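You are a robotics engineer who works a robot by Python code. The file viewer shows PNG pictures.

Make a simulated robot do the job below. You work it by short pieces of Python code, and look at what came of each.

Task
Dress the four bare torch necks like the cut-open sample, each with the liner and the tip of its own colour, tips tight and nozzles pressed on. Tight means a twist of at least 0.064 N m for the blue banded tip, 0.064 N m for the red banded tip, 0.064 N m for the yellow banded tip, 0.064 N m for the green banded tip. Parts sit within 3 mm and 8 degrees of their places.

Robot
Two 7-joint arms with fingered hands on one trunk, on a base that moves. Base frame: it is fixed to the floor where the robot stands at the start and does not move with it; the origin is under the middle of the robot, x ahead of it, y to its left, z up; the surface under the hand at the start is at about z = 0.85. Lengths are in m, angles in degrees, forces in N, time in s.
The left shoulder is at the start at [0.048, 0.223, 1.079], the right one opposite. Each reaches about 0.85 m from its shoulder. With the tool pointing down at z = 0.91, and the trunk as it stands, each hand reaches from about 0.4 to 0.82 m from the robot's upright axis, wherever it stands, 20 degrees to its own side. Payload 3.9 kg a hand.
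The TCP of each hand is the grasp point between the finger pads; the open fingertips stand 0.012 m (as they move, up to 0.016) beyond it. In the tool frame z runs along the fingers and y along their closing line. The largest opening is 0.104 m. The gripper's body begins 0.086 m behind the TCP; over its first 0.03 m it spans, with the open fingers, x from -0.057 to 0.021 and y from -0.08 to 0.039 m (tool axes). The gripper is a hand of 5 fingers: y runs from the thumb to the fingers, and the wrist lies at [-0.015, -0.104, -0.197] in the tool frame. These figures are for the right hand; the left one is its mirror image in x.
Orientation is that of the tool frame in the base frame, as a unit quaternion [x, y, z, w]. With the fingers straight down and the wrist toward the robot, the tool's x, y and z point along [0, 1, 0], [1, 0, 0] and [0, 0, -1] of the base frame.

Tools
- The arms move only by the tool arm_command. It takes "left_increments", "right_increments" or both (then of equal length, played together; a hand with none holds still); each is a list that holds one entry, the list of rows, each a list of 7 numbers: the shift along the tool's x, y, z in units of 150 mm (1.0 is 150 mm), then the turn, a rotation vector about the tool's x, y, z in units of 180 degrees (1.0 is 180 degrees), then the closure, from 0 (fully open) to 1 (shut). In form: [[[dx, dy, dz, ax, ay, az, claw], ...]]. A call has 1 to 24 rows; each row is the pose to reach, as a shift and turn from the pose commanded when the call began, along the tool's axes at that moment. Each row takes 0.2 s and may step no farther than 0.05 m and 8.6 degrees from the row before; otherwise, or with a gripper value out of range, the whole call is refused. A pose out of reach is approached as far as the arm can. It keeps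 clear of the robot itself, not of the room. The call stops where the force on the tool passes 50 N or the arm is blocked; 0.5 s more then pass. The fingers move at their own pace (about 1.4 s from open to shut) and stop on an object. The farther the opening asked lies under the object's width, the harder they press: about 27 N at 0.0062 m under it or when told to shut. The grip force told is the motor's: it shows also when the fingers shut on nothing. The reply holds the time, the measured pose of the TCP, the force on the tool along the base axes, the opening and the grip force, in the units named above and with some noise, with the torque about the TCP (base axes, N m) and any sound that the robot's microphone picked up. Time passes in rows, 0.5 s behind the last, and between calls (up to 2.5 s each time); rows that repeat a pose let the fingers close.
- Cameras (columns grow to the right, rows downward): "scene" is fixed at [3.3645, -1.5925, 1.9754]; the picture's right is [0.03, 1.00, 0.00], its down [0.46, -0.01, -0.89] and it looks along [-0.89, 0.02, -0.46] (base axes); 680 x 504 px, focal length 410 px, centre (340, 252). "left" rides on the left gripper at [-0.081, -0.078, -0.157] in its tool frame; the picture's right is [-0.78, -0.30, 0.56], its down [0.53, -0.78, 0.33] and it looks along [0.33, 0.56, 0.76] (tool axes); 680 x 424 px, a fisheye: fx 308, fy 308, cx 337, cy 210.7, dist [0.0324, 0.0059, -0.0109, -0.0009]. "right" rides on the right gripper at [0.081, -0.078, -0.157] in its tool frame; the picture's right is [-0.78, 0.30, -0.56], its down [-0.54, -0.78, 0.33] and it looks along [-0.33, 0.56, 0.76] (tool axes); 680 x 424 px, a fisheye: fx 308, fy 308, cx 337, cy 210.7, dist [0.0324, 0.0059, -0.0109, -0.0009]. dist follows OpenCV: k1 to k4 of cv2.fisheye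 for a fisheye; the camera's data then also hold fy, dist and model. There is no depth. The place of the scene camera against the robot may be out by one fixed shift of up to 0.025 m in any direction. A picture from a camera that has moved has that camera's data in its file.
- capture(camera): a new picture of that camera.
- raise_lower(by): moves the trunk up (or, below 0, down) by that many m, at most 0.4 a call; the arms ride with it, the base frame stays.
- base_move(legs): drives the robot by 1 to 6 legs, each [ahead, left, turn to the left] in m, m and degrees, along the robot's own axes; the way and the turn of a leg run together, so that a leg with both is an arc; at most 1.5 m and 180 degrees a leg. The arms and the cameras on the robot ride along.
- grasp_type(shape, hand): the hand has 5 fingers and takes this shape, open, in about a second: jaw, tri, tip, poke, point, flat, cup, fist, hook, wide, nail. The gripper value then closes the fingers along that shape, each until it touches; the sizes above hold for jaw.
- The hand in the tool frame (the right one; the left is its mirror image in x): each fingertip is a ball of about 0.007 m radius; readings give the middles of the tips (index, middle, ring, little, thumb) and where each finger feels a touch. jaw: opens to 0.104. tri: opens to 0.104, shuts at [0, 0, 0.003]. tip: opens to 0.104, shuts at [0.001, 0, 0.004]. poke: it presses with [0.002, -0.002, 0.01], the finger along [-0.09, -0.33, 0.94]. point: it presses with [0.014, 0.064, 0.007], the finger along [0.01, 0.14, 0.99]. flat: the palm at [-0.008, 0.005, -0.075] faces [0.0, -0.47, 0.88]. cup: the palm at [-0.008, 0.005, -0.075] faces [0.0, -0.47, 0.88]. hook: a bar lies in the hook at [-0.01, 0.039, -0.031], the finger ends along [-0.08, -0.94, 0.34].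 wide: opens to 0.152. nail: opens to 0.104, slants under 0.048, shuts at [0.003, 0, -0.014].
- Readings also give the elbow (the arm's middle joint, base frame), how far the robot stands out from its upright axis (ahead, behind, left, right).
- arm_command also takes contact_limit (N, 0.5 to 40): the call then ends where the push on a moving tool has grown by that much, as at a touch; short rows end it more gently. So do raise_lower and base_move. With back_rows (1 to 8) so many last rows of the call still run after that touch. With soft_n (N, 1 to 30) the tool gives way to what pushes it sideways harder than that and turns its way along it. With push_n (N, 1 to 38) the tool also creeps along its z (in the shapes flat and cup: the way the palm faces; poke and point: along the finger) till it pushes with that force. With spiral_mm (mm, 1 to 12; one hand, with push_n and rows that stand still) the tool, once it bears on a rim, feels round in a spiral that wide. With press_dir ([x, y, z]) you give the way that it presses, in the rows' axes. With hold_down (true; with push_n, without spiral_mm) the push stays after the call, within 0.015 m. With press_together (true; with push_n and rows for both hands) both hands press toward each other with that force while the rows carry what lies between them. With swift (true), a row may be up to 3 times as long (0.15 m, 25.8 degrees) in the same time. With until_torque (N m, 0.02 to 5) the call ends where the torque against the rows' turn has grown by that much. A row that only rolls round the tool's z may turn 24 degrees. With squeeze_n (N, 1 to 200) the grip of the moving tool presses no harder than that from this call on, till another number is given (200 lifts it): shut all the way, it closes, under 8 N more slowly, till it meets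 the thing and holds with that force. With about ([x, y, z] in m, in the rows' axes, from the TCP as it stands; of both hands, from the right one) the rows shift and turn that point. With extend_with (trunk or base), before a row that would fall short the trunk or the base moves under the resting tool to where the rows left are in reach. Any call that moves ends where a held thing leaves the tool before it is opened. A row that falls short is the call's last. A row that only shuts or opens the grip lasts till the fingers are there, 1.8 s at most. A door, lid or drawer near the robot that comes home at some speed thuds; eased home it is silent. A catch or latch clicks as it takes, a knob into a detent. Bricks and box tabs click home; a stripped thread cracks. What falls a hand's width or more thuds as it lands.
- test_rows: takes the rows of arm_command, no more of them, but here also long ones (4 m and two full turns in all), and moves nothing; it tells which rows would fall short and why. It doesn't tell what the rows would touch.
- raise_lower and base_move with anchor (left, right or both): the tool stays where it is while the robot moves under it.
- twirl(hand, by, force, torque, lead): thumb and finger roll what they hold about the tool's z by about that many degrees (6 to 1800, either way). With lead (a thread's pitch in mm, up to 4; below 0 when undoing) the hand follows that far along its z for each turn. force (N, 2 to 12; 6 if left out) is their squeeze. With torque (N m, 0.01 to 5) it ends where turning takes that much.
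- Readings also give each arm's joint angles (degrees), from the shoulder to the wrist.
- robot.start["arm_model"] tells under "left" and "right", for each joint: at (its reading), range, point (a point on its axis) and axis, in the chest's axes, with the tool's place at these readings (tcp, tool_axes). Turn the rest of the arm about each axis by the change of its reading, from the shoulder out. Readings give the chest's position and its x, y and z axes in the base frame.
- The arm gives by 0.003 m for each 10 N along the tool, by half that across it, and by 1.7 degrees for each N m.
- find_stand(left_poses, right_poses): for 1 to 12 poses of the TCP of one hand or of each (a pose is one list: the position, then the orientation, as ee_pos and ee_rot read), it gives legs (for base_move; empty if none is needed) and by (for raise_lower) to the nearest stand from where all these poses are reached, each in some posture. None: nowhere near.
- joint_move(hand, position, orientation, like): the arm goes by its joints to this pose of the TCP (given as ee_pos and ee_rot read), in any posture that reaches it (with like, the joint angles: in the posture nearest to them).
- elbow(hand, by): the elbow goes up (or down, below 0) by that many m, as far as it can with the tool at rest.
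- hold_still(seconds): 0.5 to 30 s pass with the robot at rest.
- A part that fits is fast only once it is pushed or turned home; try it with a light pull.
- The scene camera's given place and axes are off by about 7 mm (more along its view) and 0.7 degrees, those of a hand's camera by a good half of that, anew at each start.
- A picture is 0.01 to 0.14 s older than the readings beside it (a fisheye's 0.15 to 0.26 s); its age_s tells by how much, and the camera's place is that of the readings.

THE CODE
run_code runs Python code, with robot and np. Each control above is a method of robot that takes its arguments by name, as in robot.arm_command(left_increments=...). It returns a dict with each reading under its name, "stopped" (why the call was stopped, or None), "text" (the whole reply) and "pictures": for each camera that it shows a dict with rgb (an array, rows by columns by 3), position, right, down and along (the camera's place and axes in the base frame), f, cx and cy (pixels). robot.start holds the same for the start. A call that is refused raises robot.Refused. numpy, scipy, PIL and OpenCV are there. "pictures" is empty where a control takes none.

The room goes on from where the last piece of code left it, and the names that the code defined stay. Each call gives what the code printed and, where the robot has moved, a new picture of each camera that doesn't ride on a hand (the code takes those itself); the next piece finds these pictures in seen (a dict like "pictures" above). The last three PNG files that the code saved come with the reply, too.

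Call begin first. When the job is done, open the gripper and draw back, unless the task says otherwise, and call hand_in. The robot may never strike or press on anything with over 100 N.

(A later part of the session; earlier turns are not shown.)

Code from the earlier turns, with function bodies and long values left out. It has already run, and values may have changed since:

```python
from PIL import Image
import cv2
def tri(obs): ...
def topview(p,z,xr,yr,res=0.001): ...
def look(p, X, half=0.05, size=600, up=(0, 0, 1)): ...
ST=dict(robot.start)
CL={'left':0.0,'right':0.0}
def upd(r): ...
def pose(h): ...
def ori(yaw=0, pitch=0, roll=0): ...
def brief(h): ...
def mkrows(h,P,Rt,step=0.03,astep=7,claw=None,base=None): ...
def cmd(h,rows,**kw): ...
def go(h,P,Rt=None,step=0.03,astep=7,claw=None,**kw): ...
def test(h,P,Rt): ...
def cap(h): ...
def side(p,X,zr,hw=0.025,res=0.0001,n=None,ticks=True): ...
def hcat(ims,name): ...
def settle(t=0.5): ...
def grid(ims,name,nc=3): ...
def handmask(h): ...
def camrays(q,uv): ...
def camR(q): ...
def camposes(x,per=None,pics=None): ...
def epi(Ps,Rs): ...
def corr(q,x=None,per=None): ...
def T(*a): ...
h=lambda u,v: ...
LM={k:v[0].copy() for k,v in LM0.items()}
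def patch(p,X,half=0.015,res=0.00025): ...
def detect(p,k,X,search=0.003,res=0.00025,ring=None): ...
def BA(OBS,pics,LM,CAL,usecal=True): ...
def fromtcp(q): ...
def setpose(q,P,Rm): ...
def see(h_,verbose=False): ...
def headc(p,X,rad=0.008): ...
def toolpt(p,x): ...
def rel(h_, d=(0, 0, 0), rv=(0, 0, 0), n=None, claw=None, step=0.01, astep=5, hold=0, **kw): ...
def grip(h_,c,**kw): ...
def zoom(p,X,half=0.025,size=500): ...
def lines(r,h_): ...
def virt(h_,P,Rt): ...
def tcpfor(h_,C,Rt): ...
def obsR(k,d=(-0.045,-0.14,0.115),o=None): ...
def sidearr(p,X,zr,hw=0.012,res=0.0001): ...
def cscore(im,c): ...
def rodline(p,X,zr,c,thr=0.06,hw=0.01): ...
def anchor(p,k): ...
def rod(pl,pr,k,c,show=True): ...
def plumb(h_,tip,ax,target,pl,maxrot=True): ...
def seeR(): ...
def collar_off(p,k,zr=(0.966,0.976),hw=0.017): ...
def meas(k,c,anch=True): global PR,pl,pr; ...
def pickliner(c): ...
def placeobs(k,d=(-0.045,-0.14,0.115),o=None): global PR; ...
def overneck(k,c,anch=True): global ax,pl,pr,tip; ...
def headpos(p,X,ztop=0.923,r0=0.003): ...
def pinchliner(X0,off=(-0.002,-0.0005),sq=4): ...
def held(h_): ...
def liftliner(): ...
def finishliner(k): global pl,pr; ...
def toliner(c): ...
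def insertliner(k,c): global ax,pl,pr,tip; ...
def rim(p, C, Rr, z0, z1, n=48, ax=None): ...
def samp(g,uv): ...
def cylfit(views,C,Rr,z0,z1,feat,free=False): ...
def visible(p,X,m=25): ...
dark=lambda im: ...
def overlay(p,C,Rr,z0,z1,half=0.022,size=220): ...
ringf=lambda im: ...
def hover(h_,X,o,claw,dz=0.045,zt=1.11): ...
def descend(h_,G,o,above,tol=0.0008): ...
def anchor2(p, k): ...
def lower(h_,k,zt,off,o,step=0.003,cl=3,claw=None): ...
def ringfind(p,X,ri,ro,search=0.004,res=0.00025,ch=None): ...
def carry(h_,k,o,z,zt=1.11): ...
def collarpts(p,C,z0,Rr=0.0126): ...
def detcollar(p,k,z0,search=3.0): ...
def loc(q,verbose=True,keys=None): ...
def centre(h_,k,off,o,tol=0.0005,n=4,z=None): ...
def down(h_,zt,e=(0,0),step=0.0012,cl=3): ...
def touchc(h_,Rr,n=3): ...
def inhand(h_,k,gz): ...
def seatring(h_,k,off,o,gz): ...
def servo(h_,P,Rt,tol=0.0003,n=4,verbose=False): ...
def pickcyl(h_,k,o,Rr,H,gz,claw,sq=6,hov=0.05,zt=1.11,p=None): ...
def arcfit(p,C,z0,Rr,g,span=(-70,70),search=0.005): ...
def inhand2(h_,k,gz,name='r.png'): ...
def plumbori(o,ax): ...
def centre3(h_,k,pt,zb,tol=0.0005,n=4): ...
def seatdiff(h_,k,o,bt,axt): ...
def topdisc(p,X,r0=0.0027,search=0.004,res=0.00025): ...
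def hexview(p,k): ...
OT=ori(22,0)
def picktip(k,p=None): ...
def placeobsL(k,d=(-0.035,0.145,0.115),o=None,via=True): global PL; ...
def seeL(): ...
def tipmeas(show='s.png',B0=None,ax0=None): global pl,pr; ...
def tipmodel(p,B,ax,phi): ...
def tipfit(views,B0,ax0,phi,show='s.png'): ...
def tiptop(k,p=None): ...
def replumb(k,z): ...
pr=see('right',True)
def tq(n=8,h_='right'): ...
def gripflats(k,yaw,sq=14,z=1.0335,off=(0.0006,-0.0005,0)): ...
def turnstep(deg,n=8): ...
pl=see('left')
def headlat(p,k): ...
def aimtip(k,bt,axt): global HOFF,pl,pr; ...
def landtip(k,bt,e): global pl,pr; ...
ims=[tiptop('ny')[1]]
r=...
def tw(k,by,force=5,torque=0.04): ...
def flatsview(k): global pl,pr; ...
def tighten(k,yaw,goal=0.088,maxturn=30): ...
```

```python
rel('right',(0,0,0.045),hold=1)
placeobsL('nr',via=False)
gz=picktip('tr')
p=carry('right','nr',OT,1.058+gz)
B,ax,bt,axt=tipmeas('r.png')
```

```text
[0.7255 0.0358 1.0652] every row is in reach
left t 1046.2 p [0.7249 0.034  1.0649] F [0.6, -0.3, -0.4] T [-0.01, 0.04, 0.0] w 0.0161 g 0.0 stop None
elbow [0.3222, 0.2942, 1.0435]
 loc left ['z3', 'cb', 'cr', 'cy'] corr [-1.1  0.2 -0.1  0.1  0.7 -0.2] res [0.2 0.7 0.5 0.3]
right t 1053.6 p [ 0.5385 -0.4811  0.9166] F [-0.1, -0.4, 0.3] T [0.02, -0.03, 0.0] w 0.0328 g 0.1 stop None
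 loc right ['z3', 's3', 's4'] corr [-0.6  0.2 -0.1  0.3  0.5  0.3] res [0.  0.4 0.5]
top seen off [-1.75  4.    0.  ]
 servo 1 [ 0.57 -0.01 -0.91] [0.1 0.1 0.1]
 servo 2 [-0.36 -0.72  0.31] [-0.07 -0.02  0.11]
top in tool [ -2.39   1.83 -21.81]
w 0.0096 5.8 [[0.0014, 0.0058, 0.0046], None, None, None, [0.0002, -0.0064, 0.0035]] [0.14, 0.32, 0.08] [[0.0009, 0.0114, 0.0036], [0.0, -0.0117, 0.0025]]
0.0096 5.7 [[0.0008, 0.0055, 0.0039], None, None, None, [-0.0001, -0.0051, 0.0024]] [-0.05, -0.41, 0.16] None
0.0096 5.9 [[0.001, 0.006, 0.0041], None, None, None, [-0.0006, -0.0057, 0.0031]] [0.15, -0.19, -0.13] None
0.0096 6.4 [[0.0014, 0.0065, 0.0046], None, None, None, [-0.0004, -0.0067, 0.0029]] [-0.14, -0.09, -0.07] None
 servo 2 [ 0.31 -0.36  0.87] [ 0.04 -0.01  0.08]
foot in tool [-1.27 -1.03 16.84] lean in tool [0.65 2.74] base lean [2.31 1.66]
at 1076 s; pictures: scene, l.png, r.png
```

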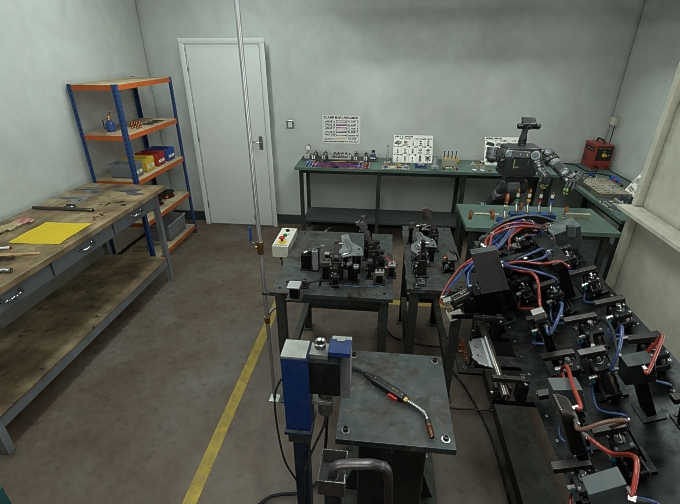

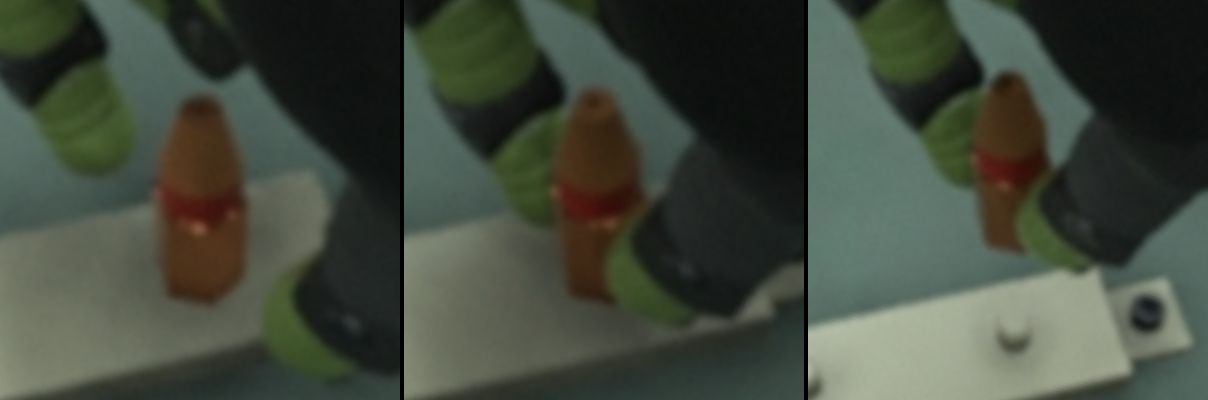

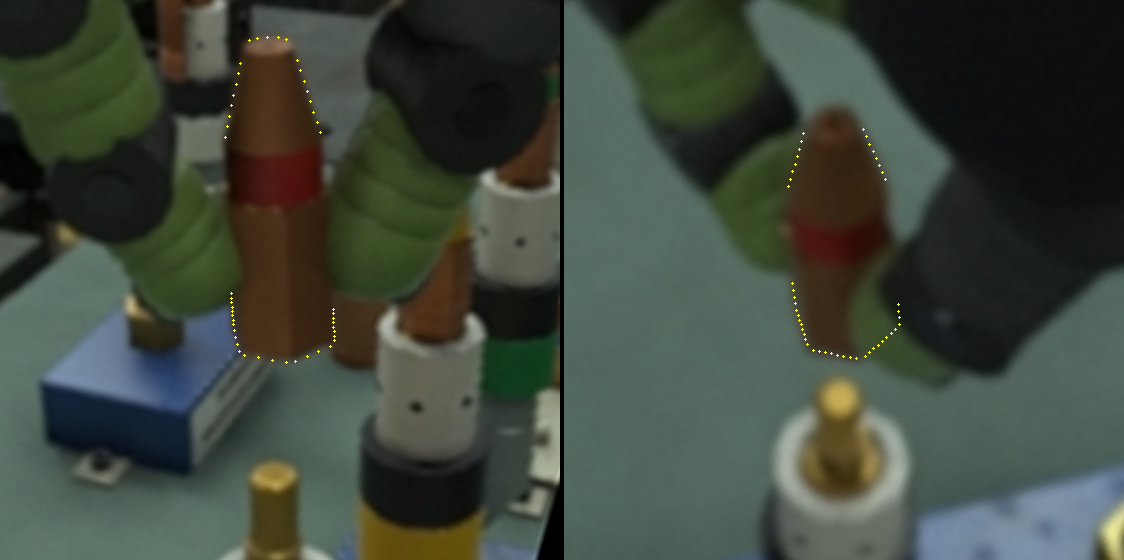

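```python
def screwtip(k,bt,axt):
    bt,axt,e=aimtip(k,bt,axt);zf=landtip(k,bt,e);Image.open('s.png').save('l.png')
    if zf>1.0245: raise Exception('not on thread')
    grip('right',0.76);p=replumb(k,1.0385);ims=[tiptop(k)[1]]
    r=tw(k,1080);ims.append(tiptop(k)[1])
    if not r['stopped']: r=tw(k,720)
    grip('right',0.7);hcat(ims+flatsview(k),'s.png')
screwtip('nr',bt,axt)
```

```text
head off [ 0.2792 -0.4595  0.    ]
foot in tool [-1.2  -1.22 16.98] lean in tool [1.19 2.26] base lean [-0.44 -0.09]
  aim [  1.42  -0.37 -13.51]
  aim [ 1.   -0.39 -0.59]
  aim [ 0.74 -0.08 -0.25]
  aim [ 0.68  0.94 -0.45]
  aim [-0.71  0.02  0.15]
  aim [-0.58  0.2   0.35]
  aim [-0.02 -0.72 -0.24]
  down z 1.0406 F None [-0.5, -0.4, 1.3] stopped in row 21 (r
foot [-0.0002  0.0005 -0.0003] [[0.0007, 0.0067, 0.0036], None, None, None, [0.0, -0.0047, 0.0032]]
 servo 4 [-0.15  0.47  0.2 ] [-0.13 -0.05  0.04]
['time: 1143.1', 'fingers rolled: 1082.0', 'strokes: 24'] [0.5857, -0.0582, 1.0348] [0.56, 0.829, 0.001, -0.001] [-0.4, -0.1, -0.1]
['time: 1162.7', 'fingers rolled: 106.0', 'strokes: 3', 'stopped: the twist at the wrist rose to the torque asked for'] [0.5874, -0.0575, 1.0348] [0.57, 0.822, 0.001, 0.0] [0.3, 0.4, -0.1]
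azimuth -75.83582288616104
azimuth -23.971930962315653
at 1163 s; pictures: scene, r.png, l.png, s.png
```

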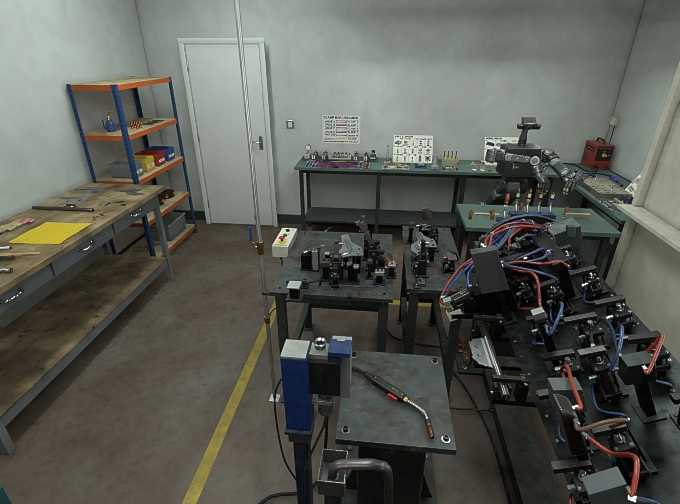

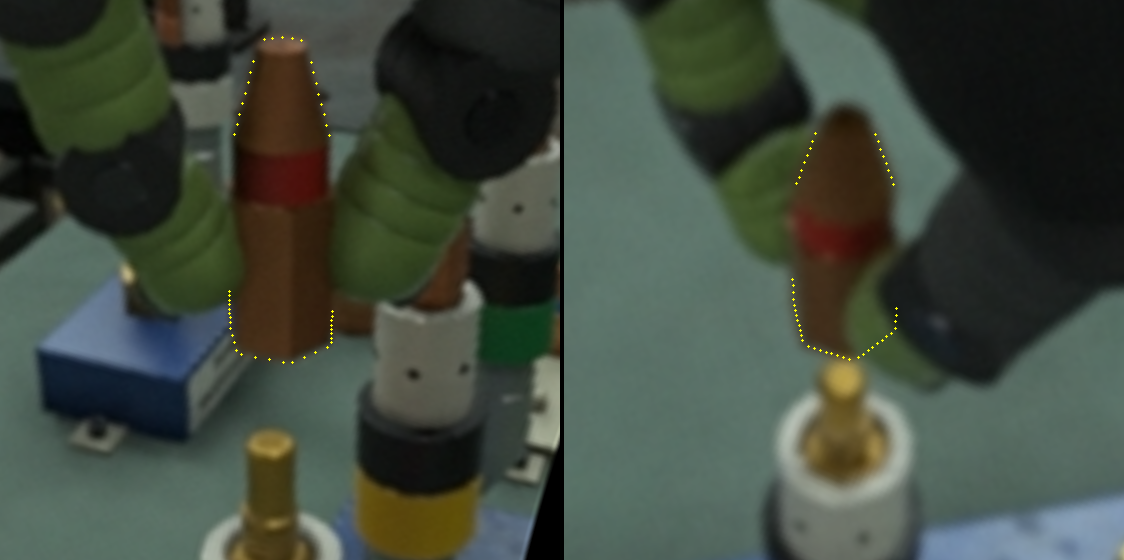

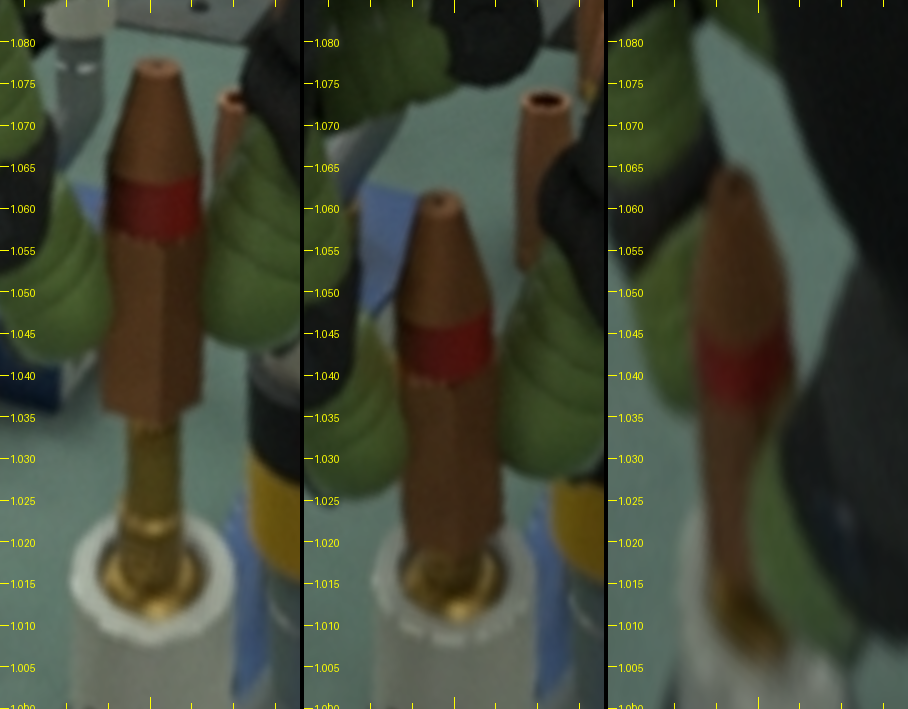

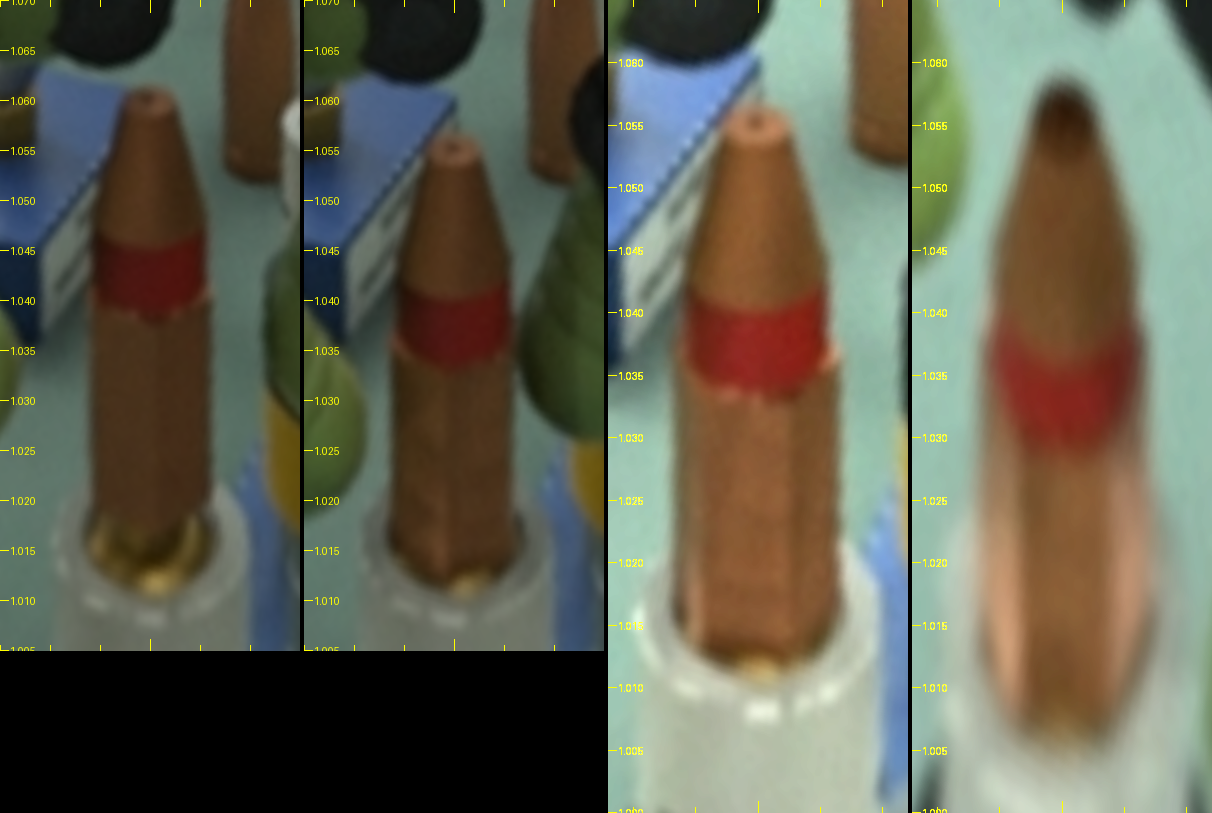

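```python
tighten('nr',37)
```

```text
servo 3 [-0.15 -0.36  0.71] [-0.38 -0.13  0.3 ]
bias [0.001 0.009 0.009] [-0.036  0.049 -0.025]
gripped 0.0081 14.3 [[0.0005, 0.0049, 0.0045], None, None, None, [0.0027, -0.0066, 0.0018]] [[0.0009, 0.0095, 0.0039], [0.0026, -0.0115, 0.0021]] [ 0.01   -0.005   0.0375] [ 1.7625 -0.6425 -0.1425]
yaw 32.4 Tz 0.044 F [0.5 0.1 0.1] g 14.6 w 0.0076 touch [[0.0013, 0.0044, 0.0047], None, None, None, [0.001, -0.007, 0.0032]] tips [0.0009, 0.0095] [0.001, -0.0119] None []
yaw 27.2 Tz 0.064 F [0.1 0.2 0.5] g 14.2 w 0.0083 touch [[0.0012, 0.0046, 0.0042], None, None, None, [0.0007, -0.0068, 0.0014]] tips [0.0009, 0.0095] [0.0013, -0.0115] None []
yaw 24.9 Tz 0.077 F [ 2.8 -0.   0.3] g 14.0 w 0.0083 touch [[0.0005, 0.0046, 0.0044], None, None, None, [0.0013, -0.0075, 0.0028]] tips [0.0021, 0.0092] [0.0013, -0.0115] None []
yaw 22.2 Tz 0.094 F [3.  0.3 0.5] g 13.7 w 0.0084 touch [[0.0016, 0.0051, 0.0046], None, None, None, [0.0017, -0.0078, 0.0015]] tips [0.0021, 0.0092] [0.0013, -0.0115] None []
  confirm 0.0825
yaw 19.8 Tz 0.097 F [0.7 0.1 0.7] g 14.3 w 0.0075 touch [[0.0009, 0.0034, 0.0035], None, None, None, [0.0023, -0.008, 0.0033]] tips [0.0021, 0.0074] [0.0018, -0.0137] None []
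  confirm 0.08000000000000003
yaw 17.0 Tz 0.085 F [ 1.8 -1.3  0.5] g 14.0 w 0.0069 touch [[-0.0002, 0.0051, 0.0034], None, None, None, [0.0015, -0.0068, 0.0029]] tips [0.0019, 0.0085] [0.0007, -0.0127] None []
  confirm 0.080625
yaw 14.8 Tz 0.066 F [ 1.3 -0.3  0.5] g 14.4 w 0.007 touch [[0.0011, 0.0053, 0.0035], None, None, None, [0.001, -0.0085, 0.0034]] tips [0.0019, 0.0093] [-0.0003, -0.0131] None []
yaw 12.3 Tz 0.119 F [-0.1  0.3  0.7] g 13.5 w 0.0074 touch [[0.0008, 0.0052, 0.0045], None, None, None, [0.0027, -0.0084, 0.0028]] tips [0.0019, 0.0093] [0.0011, -0.0127] None []
  confirm 0.10812500000000003
azimuth -75.96415442903088
azimuth -32.89444802009731
at 1252 s; pictures: scene, s.png
```

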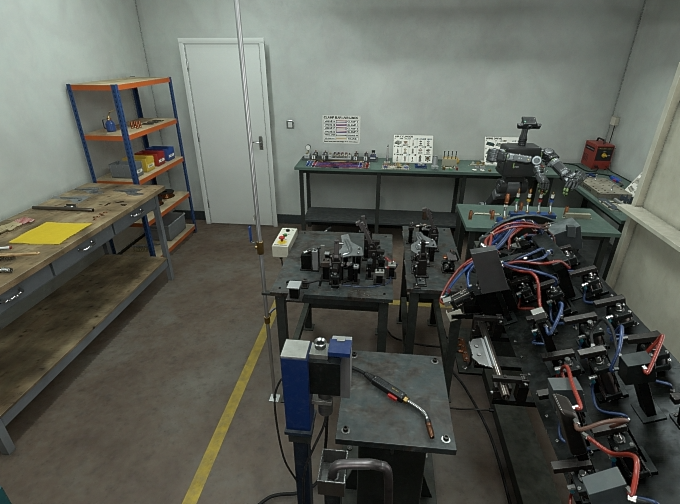

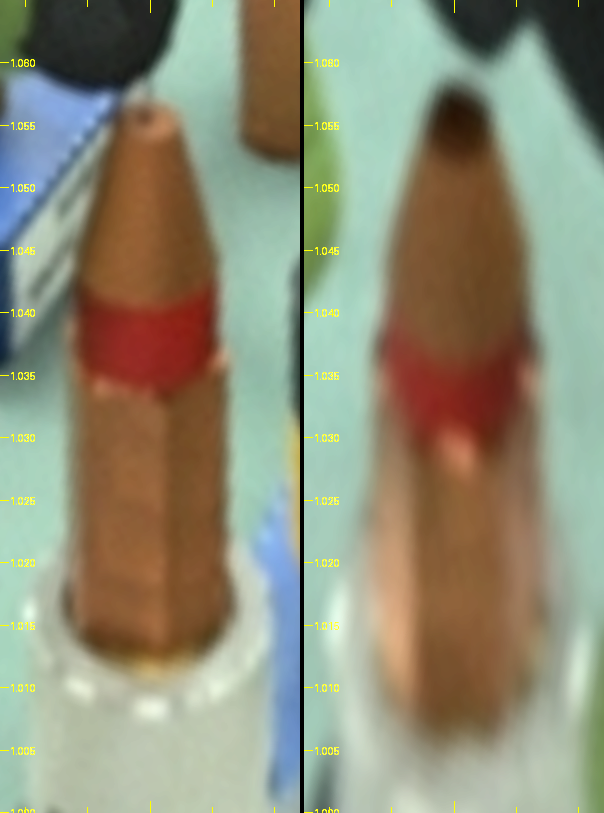

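```python
rel('right',(0,0,0.045),hold=1)
placeobsL('nb',via=False)
gz=picktip('tb')
print(test('right',np.r_[LM['nb'][:2],1.035],OT).split('\n')[0],test('right',np.r_[LM['nb'][:2],1.11],OT).split('\n')[0])
p=carry('right','nb',OT,1.058+gz)
B,ax,bt,axt=tipmeas('r.png')
```

```text
[0.7365 0.115  1.0651] every row is in reach
left t 1256.1 p [0.7346 0.1158 1.0644] F [0.4, 0.2, 0.0] T [0.04, 0.05, -0.02] w 0.0161 g 0.1 stop None
elbow [0.3089, 0.3182, 1.0546]
 loc left ['s2', 'cb', 'cr'] corr [-0.2 -0.  -0.1 -0.3  0.1  0.1] res [0.4 0.4 0.4]
right t 1262.9 p [ 0.5477 -0.3917  0.9175] F [0.0, 0.1, 0.3] T [-0.02, 0.02, 0.01] w 0.0302 g 0.1 stop None
 loc right ['s3', 's4', 's5'] corr [ 0.1 -0.2  0.2 -0.4 -0.1  0.2] res [0.  0.3 0.7]
top seen off [-3.5 -2.   0. ]
 servo 1 [-0.5  -0.31  0.72] [ 0.04  0.28 -0.01]
 servo 2 [ 0.01  0.31 -0.22] [-0.04 -0.29 -0.  ]
top in tool [ -2.72   1.99 -21.29]
w 0.01 5.7 [[0.0013, 0.0047, 0.004], None, None, None, [-0.0002, -0.0072, 0.0025]] [0.65, 0.38, 0.0] [[0.0012, 0.01, 0.0044], [-0.0007, -0.0124, 0.002]]
0.0101 6.0 [[0.0005, 0.0046, 0.0041], None, None, None, [0.0001, -0.0068, 0.0023]] [1.69, 0.37, -0.59] None
0.0102 6.2 [[0.0007, 0.0051, 0.0035], None, None, None, [-0.0006, -0.0074, 0.0018]] [-0.18, 0.24, -0.2] None
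0.0102 6.2 [[0.0015, 0.0042, 0.0043], None, None, None, [-0.0007, -0.0072, 0.0019]] [-0.13, 0.05, -0.03] None
every row is in reach every row is in reach
 servo 2 [0.26 0.23 0.92] [ 0.11  0.07 -0.01]
foot in tool [-0.78 -1.69 17.8 ] lean in tool [ 1.4  -0.98] base lean [-1.5   1.05]
at 1286 s; pictures: scene, l.png, r.png
```

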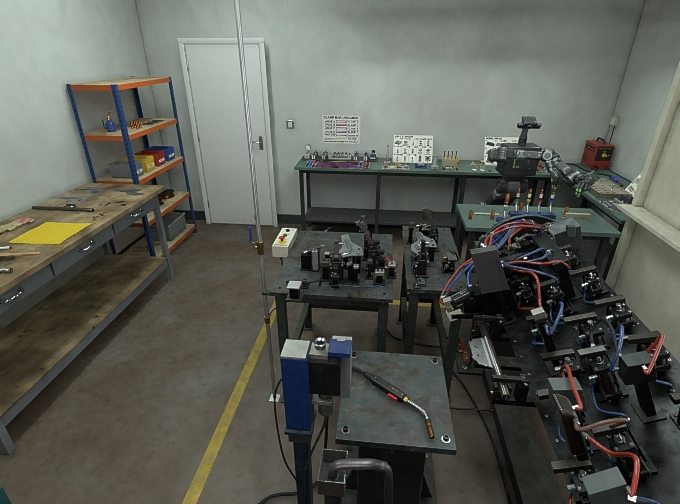

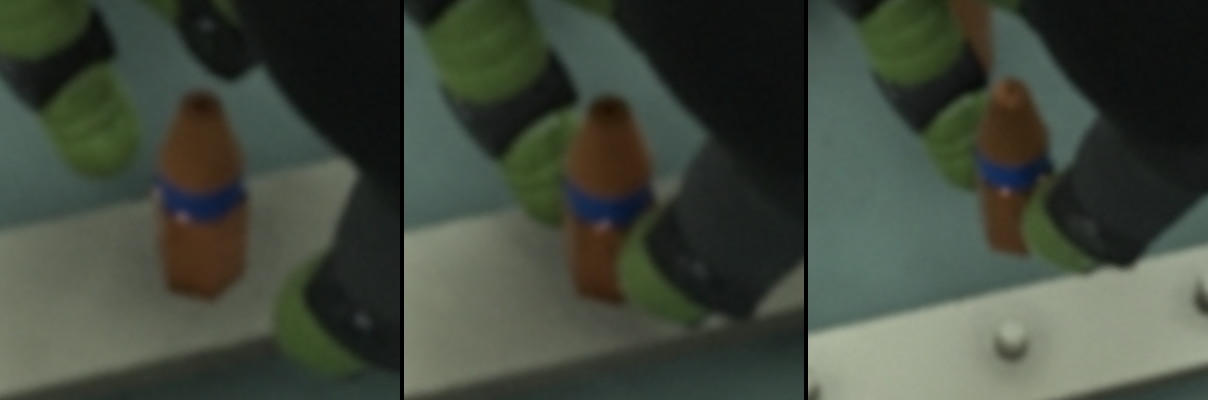

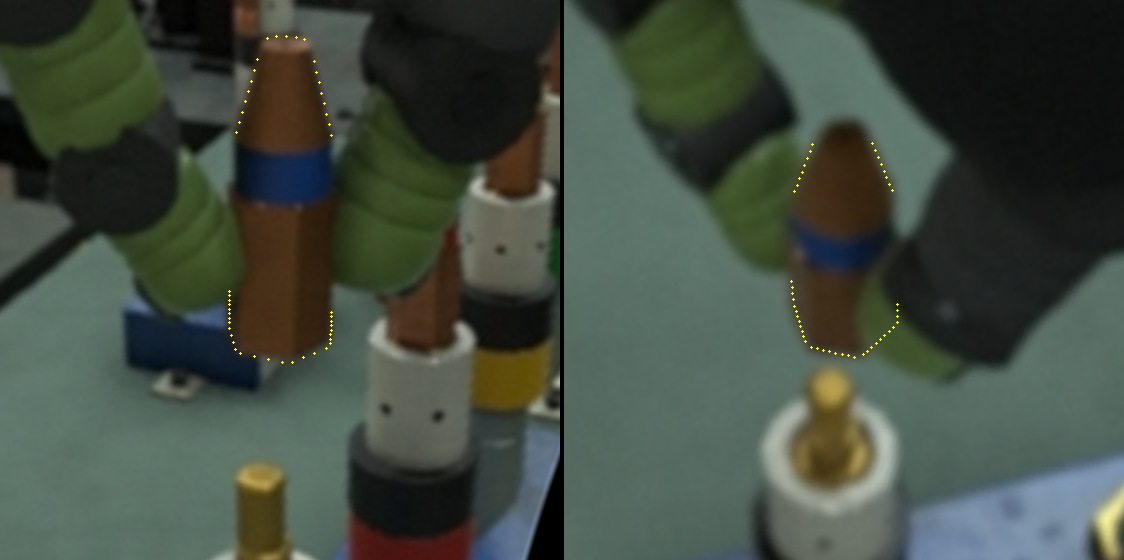

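```python
screwtip('nb',bt,axt)
```

```text
head off [ 0.6349 -0.4196  0.    ]
foot in tool [-0.7  -1.77 16.48] lean in tool [ 2.16 -0.23] base lean [0.71 0.85]
  aim [ -0.7   -0.53 -14.12]
  aim [-0.39 -0.36  0.25]
  down z 1.0387 F [0.15, 0.54, 0.35] [0.1, -0.3, 1.1] None
foot [ 0.0001 -0.0006 -0.003 ] [[0.0007, 0.0056, 0.0037], None, None, None, [0.001, -0.0071, 0.0026]]
 servo 3 [-0.04  0.08  0.92] [ 0.34  0.44 -0.  ]
['time: 1345.5', 'fingers rolled: 1081.0', 'strokes: 23'] [0.5972, 0.0215, 1.0342] [0.559, 0.829, 0.0, 0.005] [-0.2, -0.3, 0.2]
['time: 1363.6', 'fingers rolled: 120.0', 'strokes: 3', 'stopped: the twist at the wrist rose to the torque asked for'] [0.5961, 0.022, 1.0328] [0.563, 0.826, 0.001, 0.003] [-0.1, -0.1, -1.2]
azimuth -75.9820002395684
azimuth -23.717885473841243
at 1364 s; pictures: scene, r.png, l.png, s.png
```

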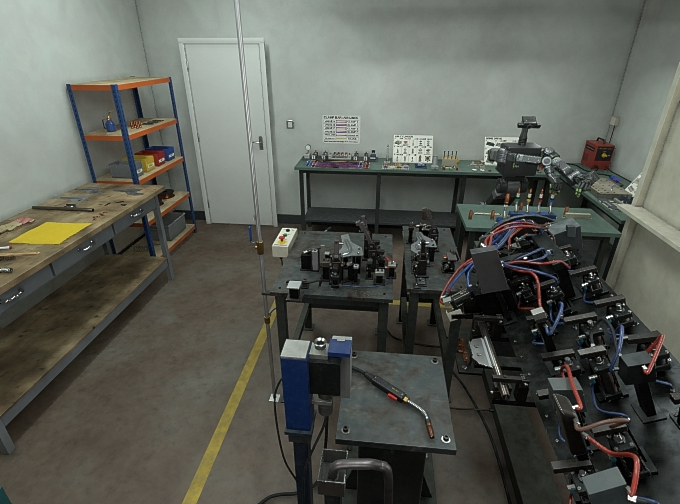

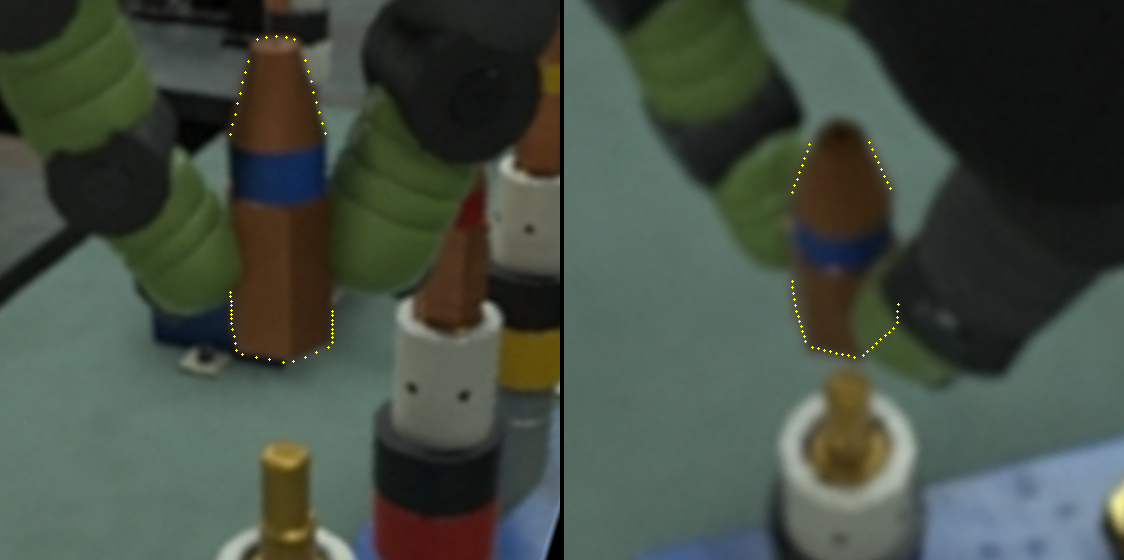

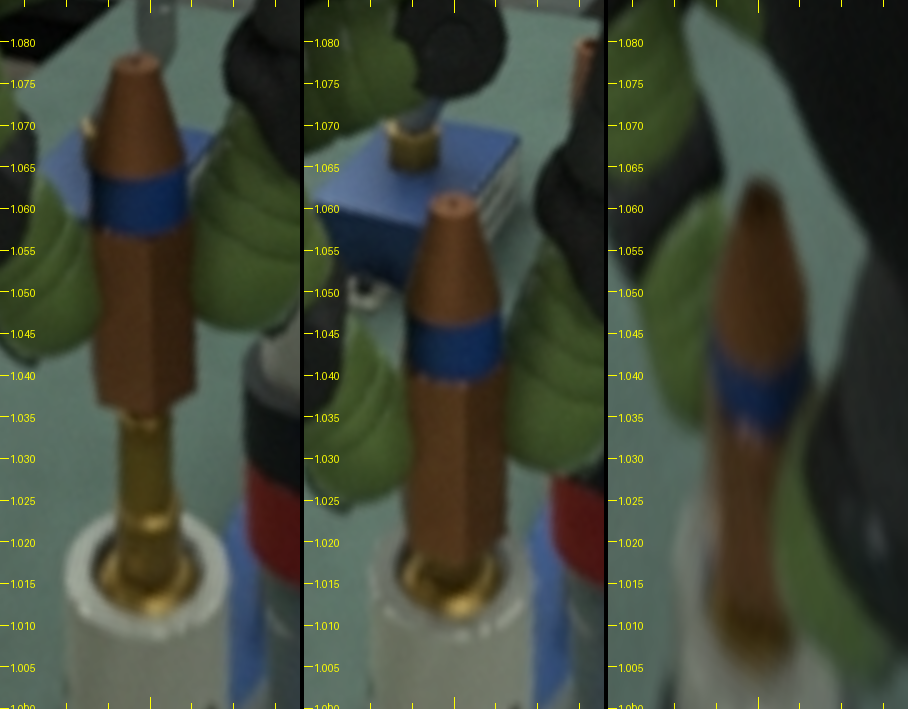

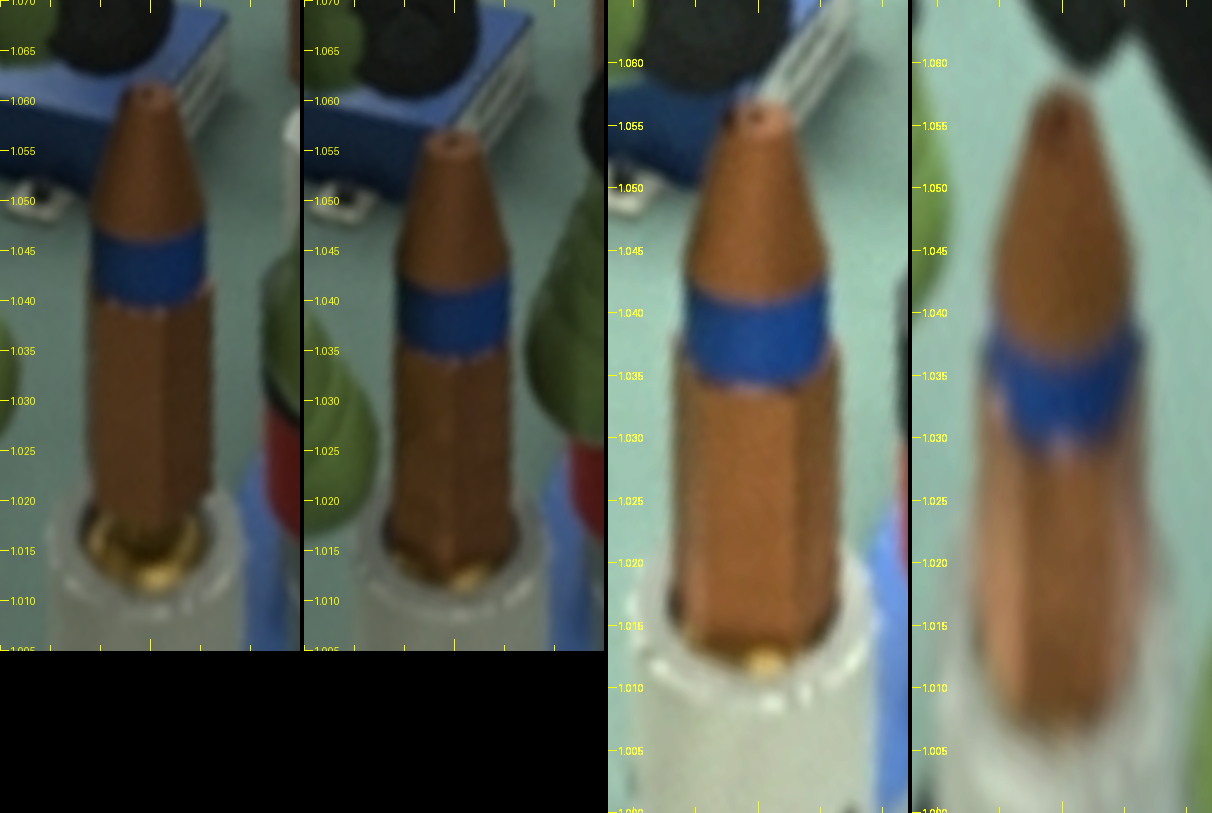

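```python
def hexstrip(k):
    p=see('left');im=np.array(side(p,LM[k],(1.012,1.042),res=0.00008,hw=0.009,ticks=False));im=np.clip(im*2.2,0,255).astype(np.uint8).copy()
    cv2.line(im,(112,0),(112,15),(0,255,255));return im
def tighten2(k,yaw,goal=0.105,maxturn=32,obs=True):
    b0=gripflats(k,yaw);tot=0;t=0;ims=[]
    while tot<maxturn:
        st=5 if t<0.06 else 3
        t,f=turnstep(st,14);tot+=st
        if obs:
            im=hexstrip(k);cv2.putText(im,'%.3f'%t,(5,20),0,0.6,(255,255,0));ims.append(im)
        if t>goal-0.005:
            t=tq(16)[0][2];print('  confirm',t)
            if t>=goal-0.005: break
        if not held('right'): print('slipped');break
    grip('right',0.7)
    if obs: hcat(ims+[hexstrip(k)],'s.png')
    return t
tighten2('nb',39)
```

```text
servo 0 [-0.09 -0.14 -0.36] [-0.33 -0.13 -0.1 ]
bias [-0.012 -0.005  0.002] [-0.121 -0.1    0.023]
gripped 0.0044 13.9 [[0.0011, 0.0049, 0.0047], None, None, None, [0.0002, -0.0072, 0.0033]] [[0.0014, 0.0091, 0.005], [0.0001, -0.0122, 0.0025]] [ 0.0175 -0.0275  0.005 ] [ 1.26  0.65 -0.06]
yaw 34.3 Tz 0.026 F [ 1.1  0.5 -0. ] g 14.2 w 0.0036 touch [[0.0006, 0.0054, 0.0056], None, None, None, [0.0016, -0.0072, 0.0036]] tips [0.0014, 0.0091] [0.0001, -0.0122] None []
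yaw 29.4 Tz 0.076 F [2.6 1.  0.1] g 13.8 w 0.0036 touch [[0.0004, 0.0055, 0.0051], None, None, None, [0.001, -0.007, 0.0019]] tips [0.0011, 0.0094] [0.0014, -0.0119] None []
yaw 26.2 Tz 0.068 F [ 0.9 -1.2  0.2] g 13.8 w 0.0045 touch [[0.0013, 0.0052, 0.0052], None, None, None, [0.0031, -0.0068, 0.0036]] tips [0.0028, 0.0091] [0.001, -0.0116] None []
yaw 23.3 Tz 0.104 F [-0.6 -2.1  0. ] g 13.6 w 0.0045 touch [[0.0014, 0.0047, 0.0053], None, None, None, [0.0026, -0.0068, 0.0029]] tips [0.0028, 0.0091] [0.001, -0.0116] None []
  confirm 0.09875000000000003
yaw 20.4 Tz 0.107 F [-2.1 -3.4 -0. ] g 14.8 w 0.0048 touch [[0.0009, 0.0038, 0.0038], None, None, None, [0.0014, -0.0079, 0.0032]] tips [0.0026, 0.0092] [0.0006, -0.0117] None []
  confirm 0.10875000000000004
at 1435 s; pictures: scene, s.png
```

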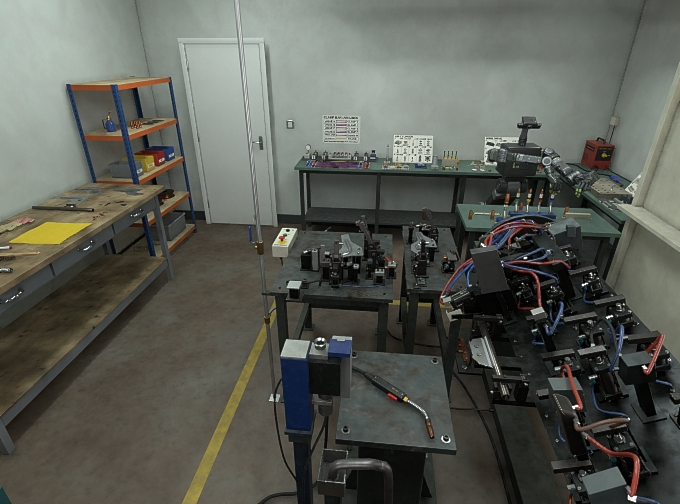

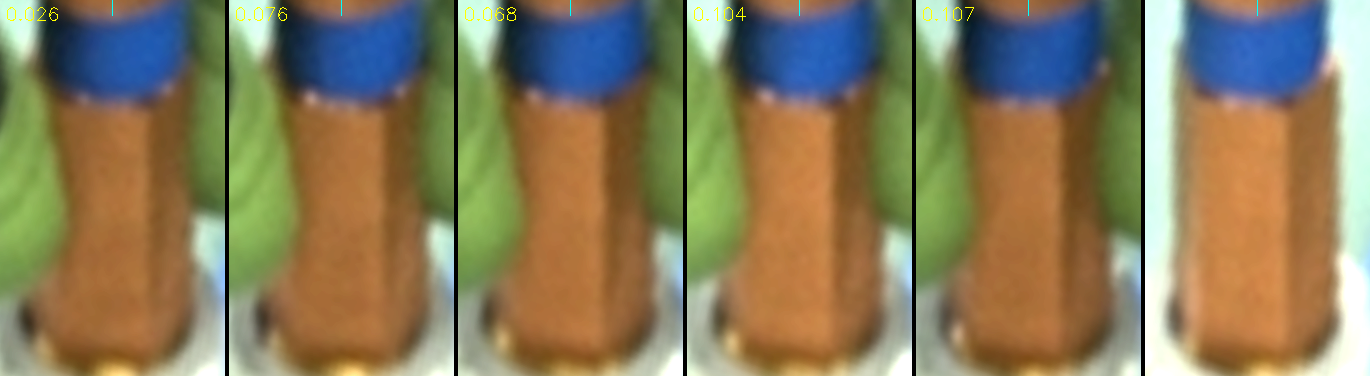

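```python
def hop(k,yaw):
    rel('right',(0,0,0.05),hold=1);go('right',np.r_[LM[k][:2],1.084],ori(yaw,0),step=0.02);settle();servo('right',np.r_[LM[k][:2],1.07],ori(yaw,0),tol=0.001,n=2)
hop('ny',37);tighten2('ny',37,obs=False);pr=see('right');a=side(pr,LM['ny'],(0.97,1.07),hw=0.018)
hop('ng',38);tighten2('ng',38,obs=False);pr=see('right');b=side(pr,LM['ng'],(0.97,1.07),hw=0.018)
hcat([a,b],'s.png')
```

```text
servo 2 [-1.65 -0.23  0.48] [-0.12 -0.17 -0.31]
 servo 1 [0.28 0.1  0.75] [-0.15  0.25  0.15]
bias [0.003 0.002 0.   ] [-0.05  -0.001 -0.07 ]
gripped 0.0051 13.9 [[0.0008, 0.006, 0.0047], None, None, None, [-0.0004, -0.0056, 0.0032]] [[0.0012, 0.0094, 0.0037], [-0.0006, -0.0109, 0.0031]] [ 0.0075 -0.005  -0.0375] [ 0.09   -0.3825  0.1725]
yaw 32.3 Tz 0.026 F [2.8 0.  0.5] g 13.8 w 0.0043 touch [[0.0011, 0.0058, 0.0048], None, None, None, [0.0011, -0.006, 0.003]] tips [0.0012, 0.0094] [0.0001, -0.0113] None []
yaw 27.3 Tz 0.059 F [ 1.2 -1.4 -0. ] g 13.3 w 0.005 touch [[0.0011, 0.0046, 0.0035], None, None, None, [0.001, -0.0068, 0.003]] tips [0.0009, 0.0094] [-0.0002, -0.0119] None []
yaw 22.3 Tz 0.102 F [ 2.2 -1.6 -0.1] g 13.9 w 0.0049 touch [[0.0013, 0.0061, 0.0037], None, None, None, [0.001, -0.0074, 0.0033]] tips [0.0009, 0.0094] [-0.0002, -0.0119] None []
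  confirm 0.10062500000000002
 servo 1 [ 0.94  0.07 -0.69] [0.17 0.24 0.29]
 servo 0 [-0.02 -0.14  0.22] [ 0.13 -0.42 -0.22]
bias [-0.008  0.004  0.002] [ 0.052  0.1   -0.174]
gripped 0.0087 13.5 [[0.0018, 0.0063, 0.0039], None, None, None, [-0.0002, -0.0059, 0.0027]] [[0.0004, 0.0098, 0.0038], [-0.0002, -0.0112, 0.0038]] [ 0.0175 -0.0225 -0.0125] [-0.7875 -2.29    0.0025]
yaw 33.7 Tz 0.035 F [-0.6 -1.9 -0. ] g 14.6 w 0.0082 touch [[0.0008, 0.006, 0.0038], None, None, None, [0.0008, -0.0057, 0.003]] tips [0.0004, 0.0098] [-0.0006, -0.0103] None []
yaw 28.6 Tz 0.071 F [-0.2 -1.2  0. ] g 14.1 w 0.0086 touch [[-0.0011, 0.0065, 0.0041], None, None, None, [0.0014, -0.0065, 0.0031]] tips [0.0004, 0.0098] [0.0005, -0.011] None []
yaw 25.3 Tz 0.088 F [-0.8 -0.9 -0.1] g 14.0 w 0.0086 touch [[-0.0003, 0.0064, 0.0041], None, None, None, [0.0005, -0.0063, 0.0029]] tips [0.0004, 0.0098] [0.0004, -0.0109] None []
yaw 22.3 Tz 0.100 F [-0.7 -1.1 -0.1] g 14.0 w 0.0086 touch [[0.0003, 0.0057, 0.004], None, None, None, [0.0006, -0.0054, 0.0031]] tips [0.0004, 0.0098] [0.0004, -0.0109] None []
  confirm 0.09750000000000002
yaw 19.4 Tz 0.116 F [ 0.1 -1.1  0. ] g 14.0 w 0.0086 touch [[0.0006, 0.0057, 0.0032], None, None, None, [0.0022, -0.0063, 0.0031]] tips [0.0004, 0.0098] [0.0015, -0.0108] None []
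  confirm 0.10562500000000002
at 1566 s; pictures: scene, s.png
```

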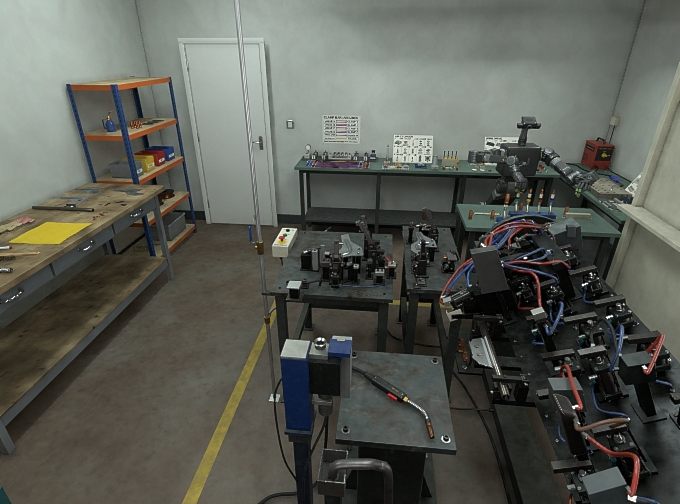

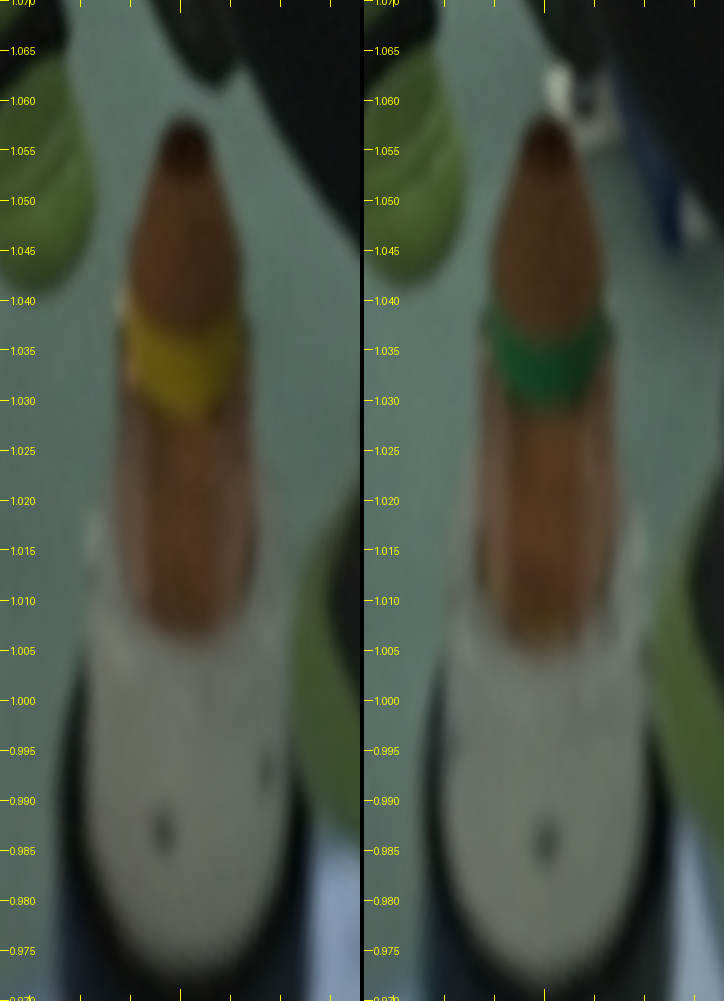

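```python
rel('right',(0,0,0.07),hold=1);go('right',(0.56,-0.40,1.13),ori(0,0))
upd(robot.grasp_type(shape='tri',hand='right'));CL['right']=0;grip('right',0.55)
o=ori(-8,0)
gz=pickcyl('right','z3',o,0.012,0.066,0.040,0.55,sq=10,hov=0.04,zt=1.13)
rel('right',(0,0,0.02),hold=1)
bt,axt=inhand2('right','z3',gz)
```

```text
right t 1576.7 p [ 0.6352 -0.4098  0.9541] F [-0.9, -0.7, 0.2] T [-0.01, -0.03, 0.0] w 0.0473 g 0.0 stop None
 loc right ['s3', 's4', 's6'] corr [-0.1 -0.2 -0.1 -0.1  0.1 -0.3] res [0.2 0.1 0.5]
found [ 0.6349 -0.4108] moved mm [-0.3 -0.4] 31.465136
 servo 1 [ 0.94  0.17 -0.59] [-0.1   0.03  0.06]
 servo 1 [ 0.44 -0.24  0.37] [-0.07  0.08  0.07]
w 0.0161 7.1 [[0.0067, 0.009, 0.0048], [-0.0062, 0.0102, 0.0044], None, None, [-0.0003, -0.0132, 0.0029]] [0.05, -0.2, 0.18]
top [  2.49  -4.1  -26.45] bottom [-0.65 -2.25 39.54] lean [ 2.7 -1.6] 3.9 0.084
at 1586 s; pictures: scene, l.png, r.png
```

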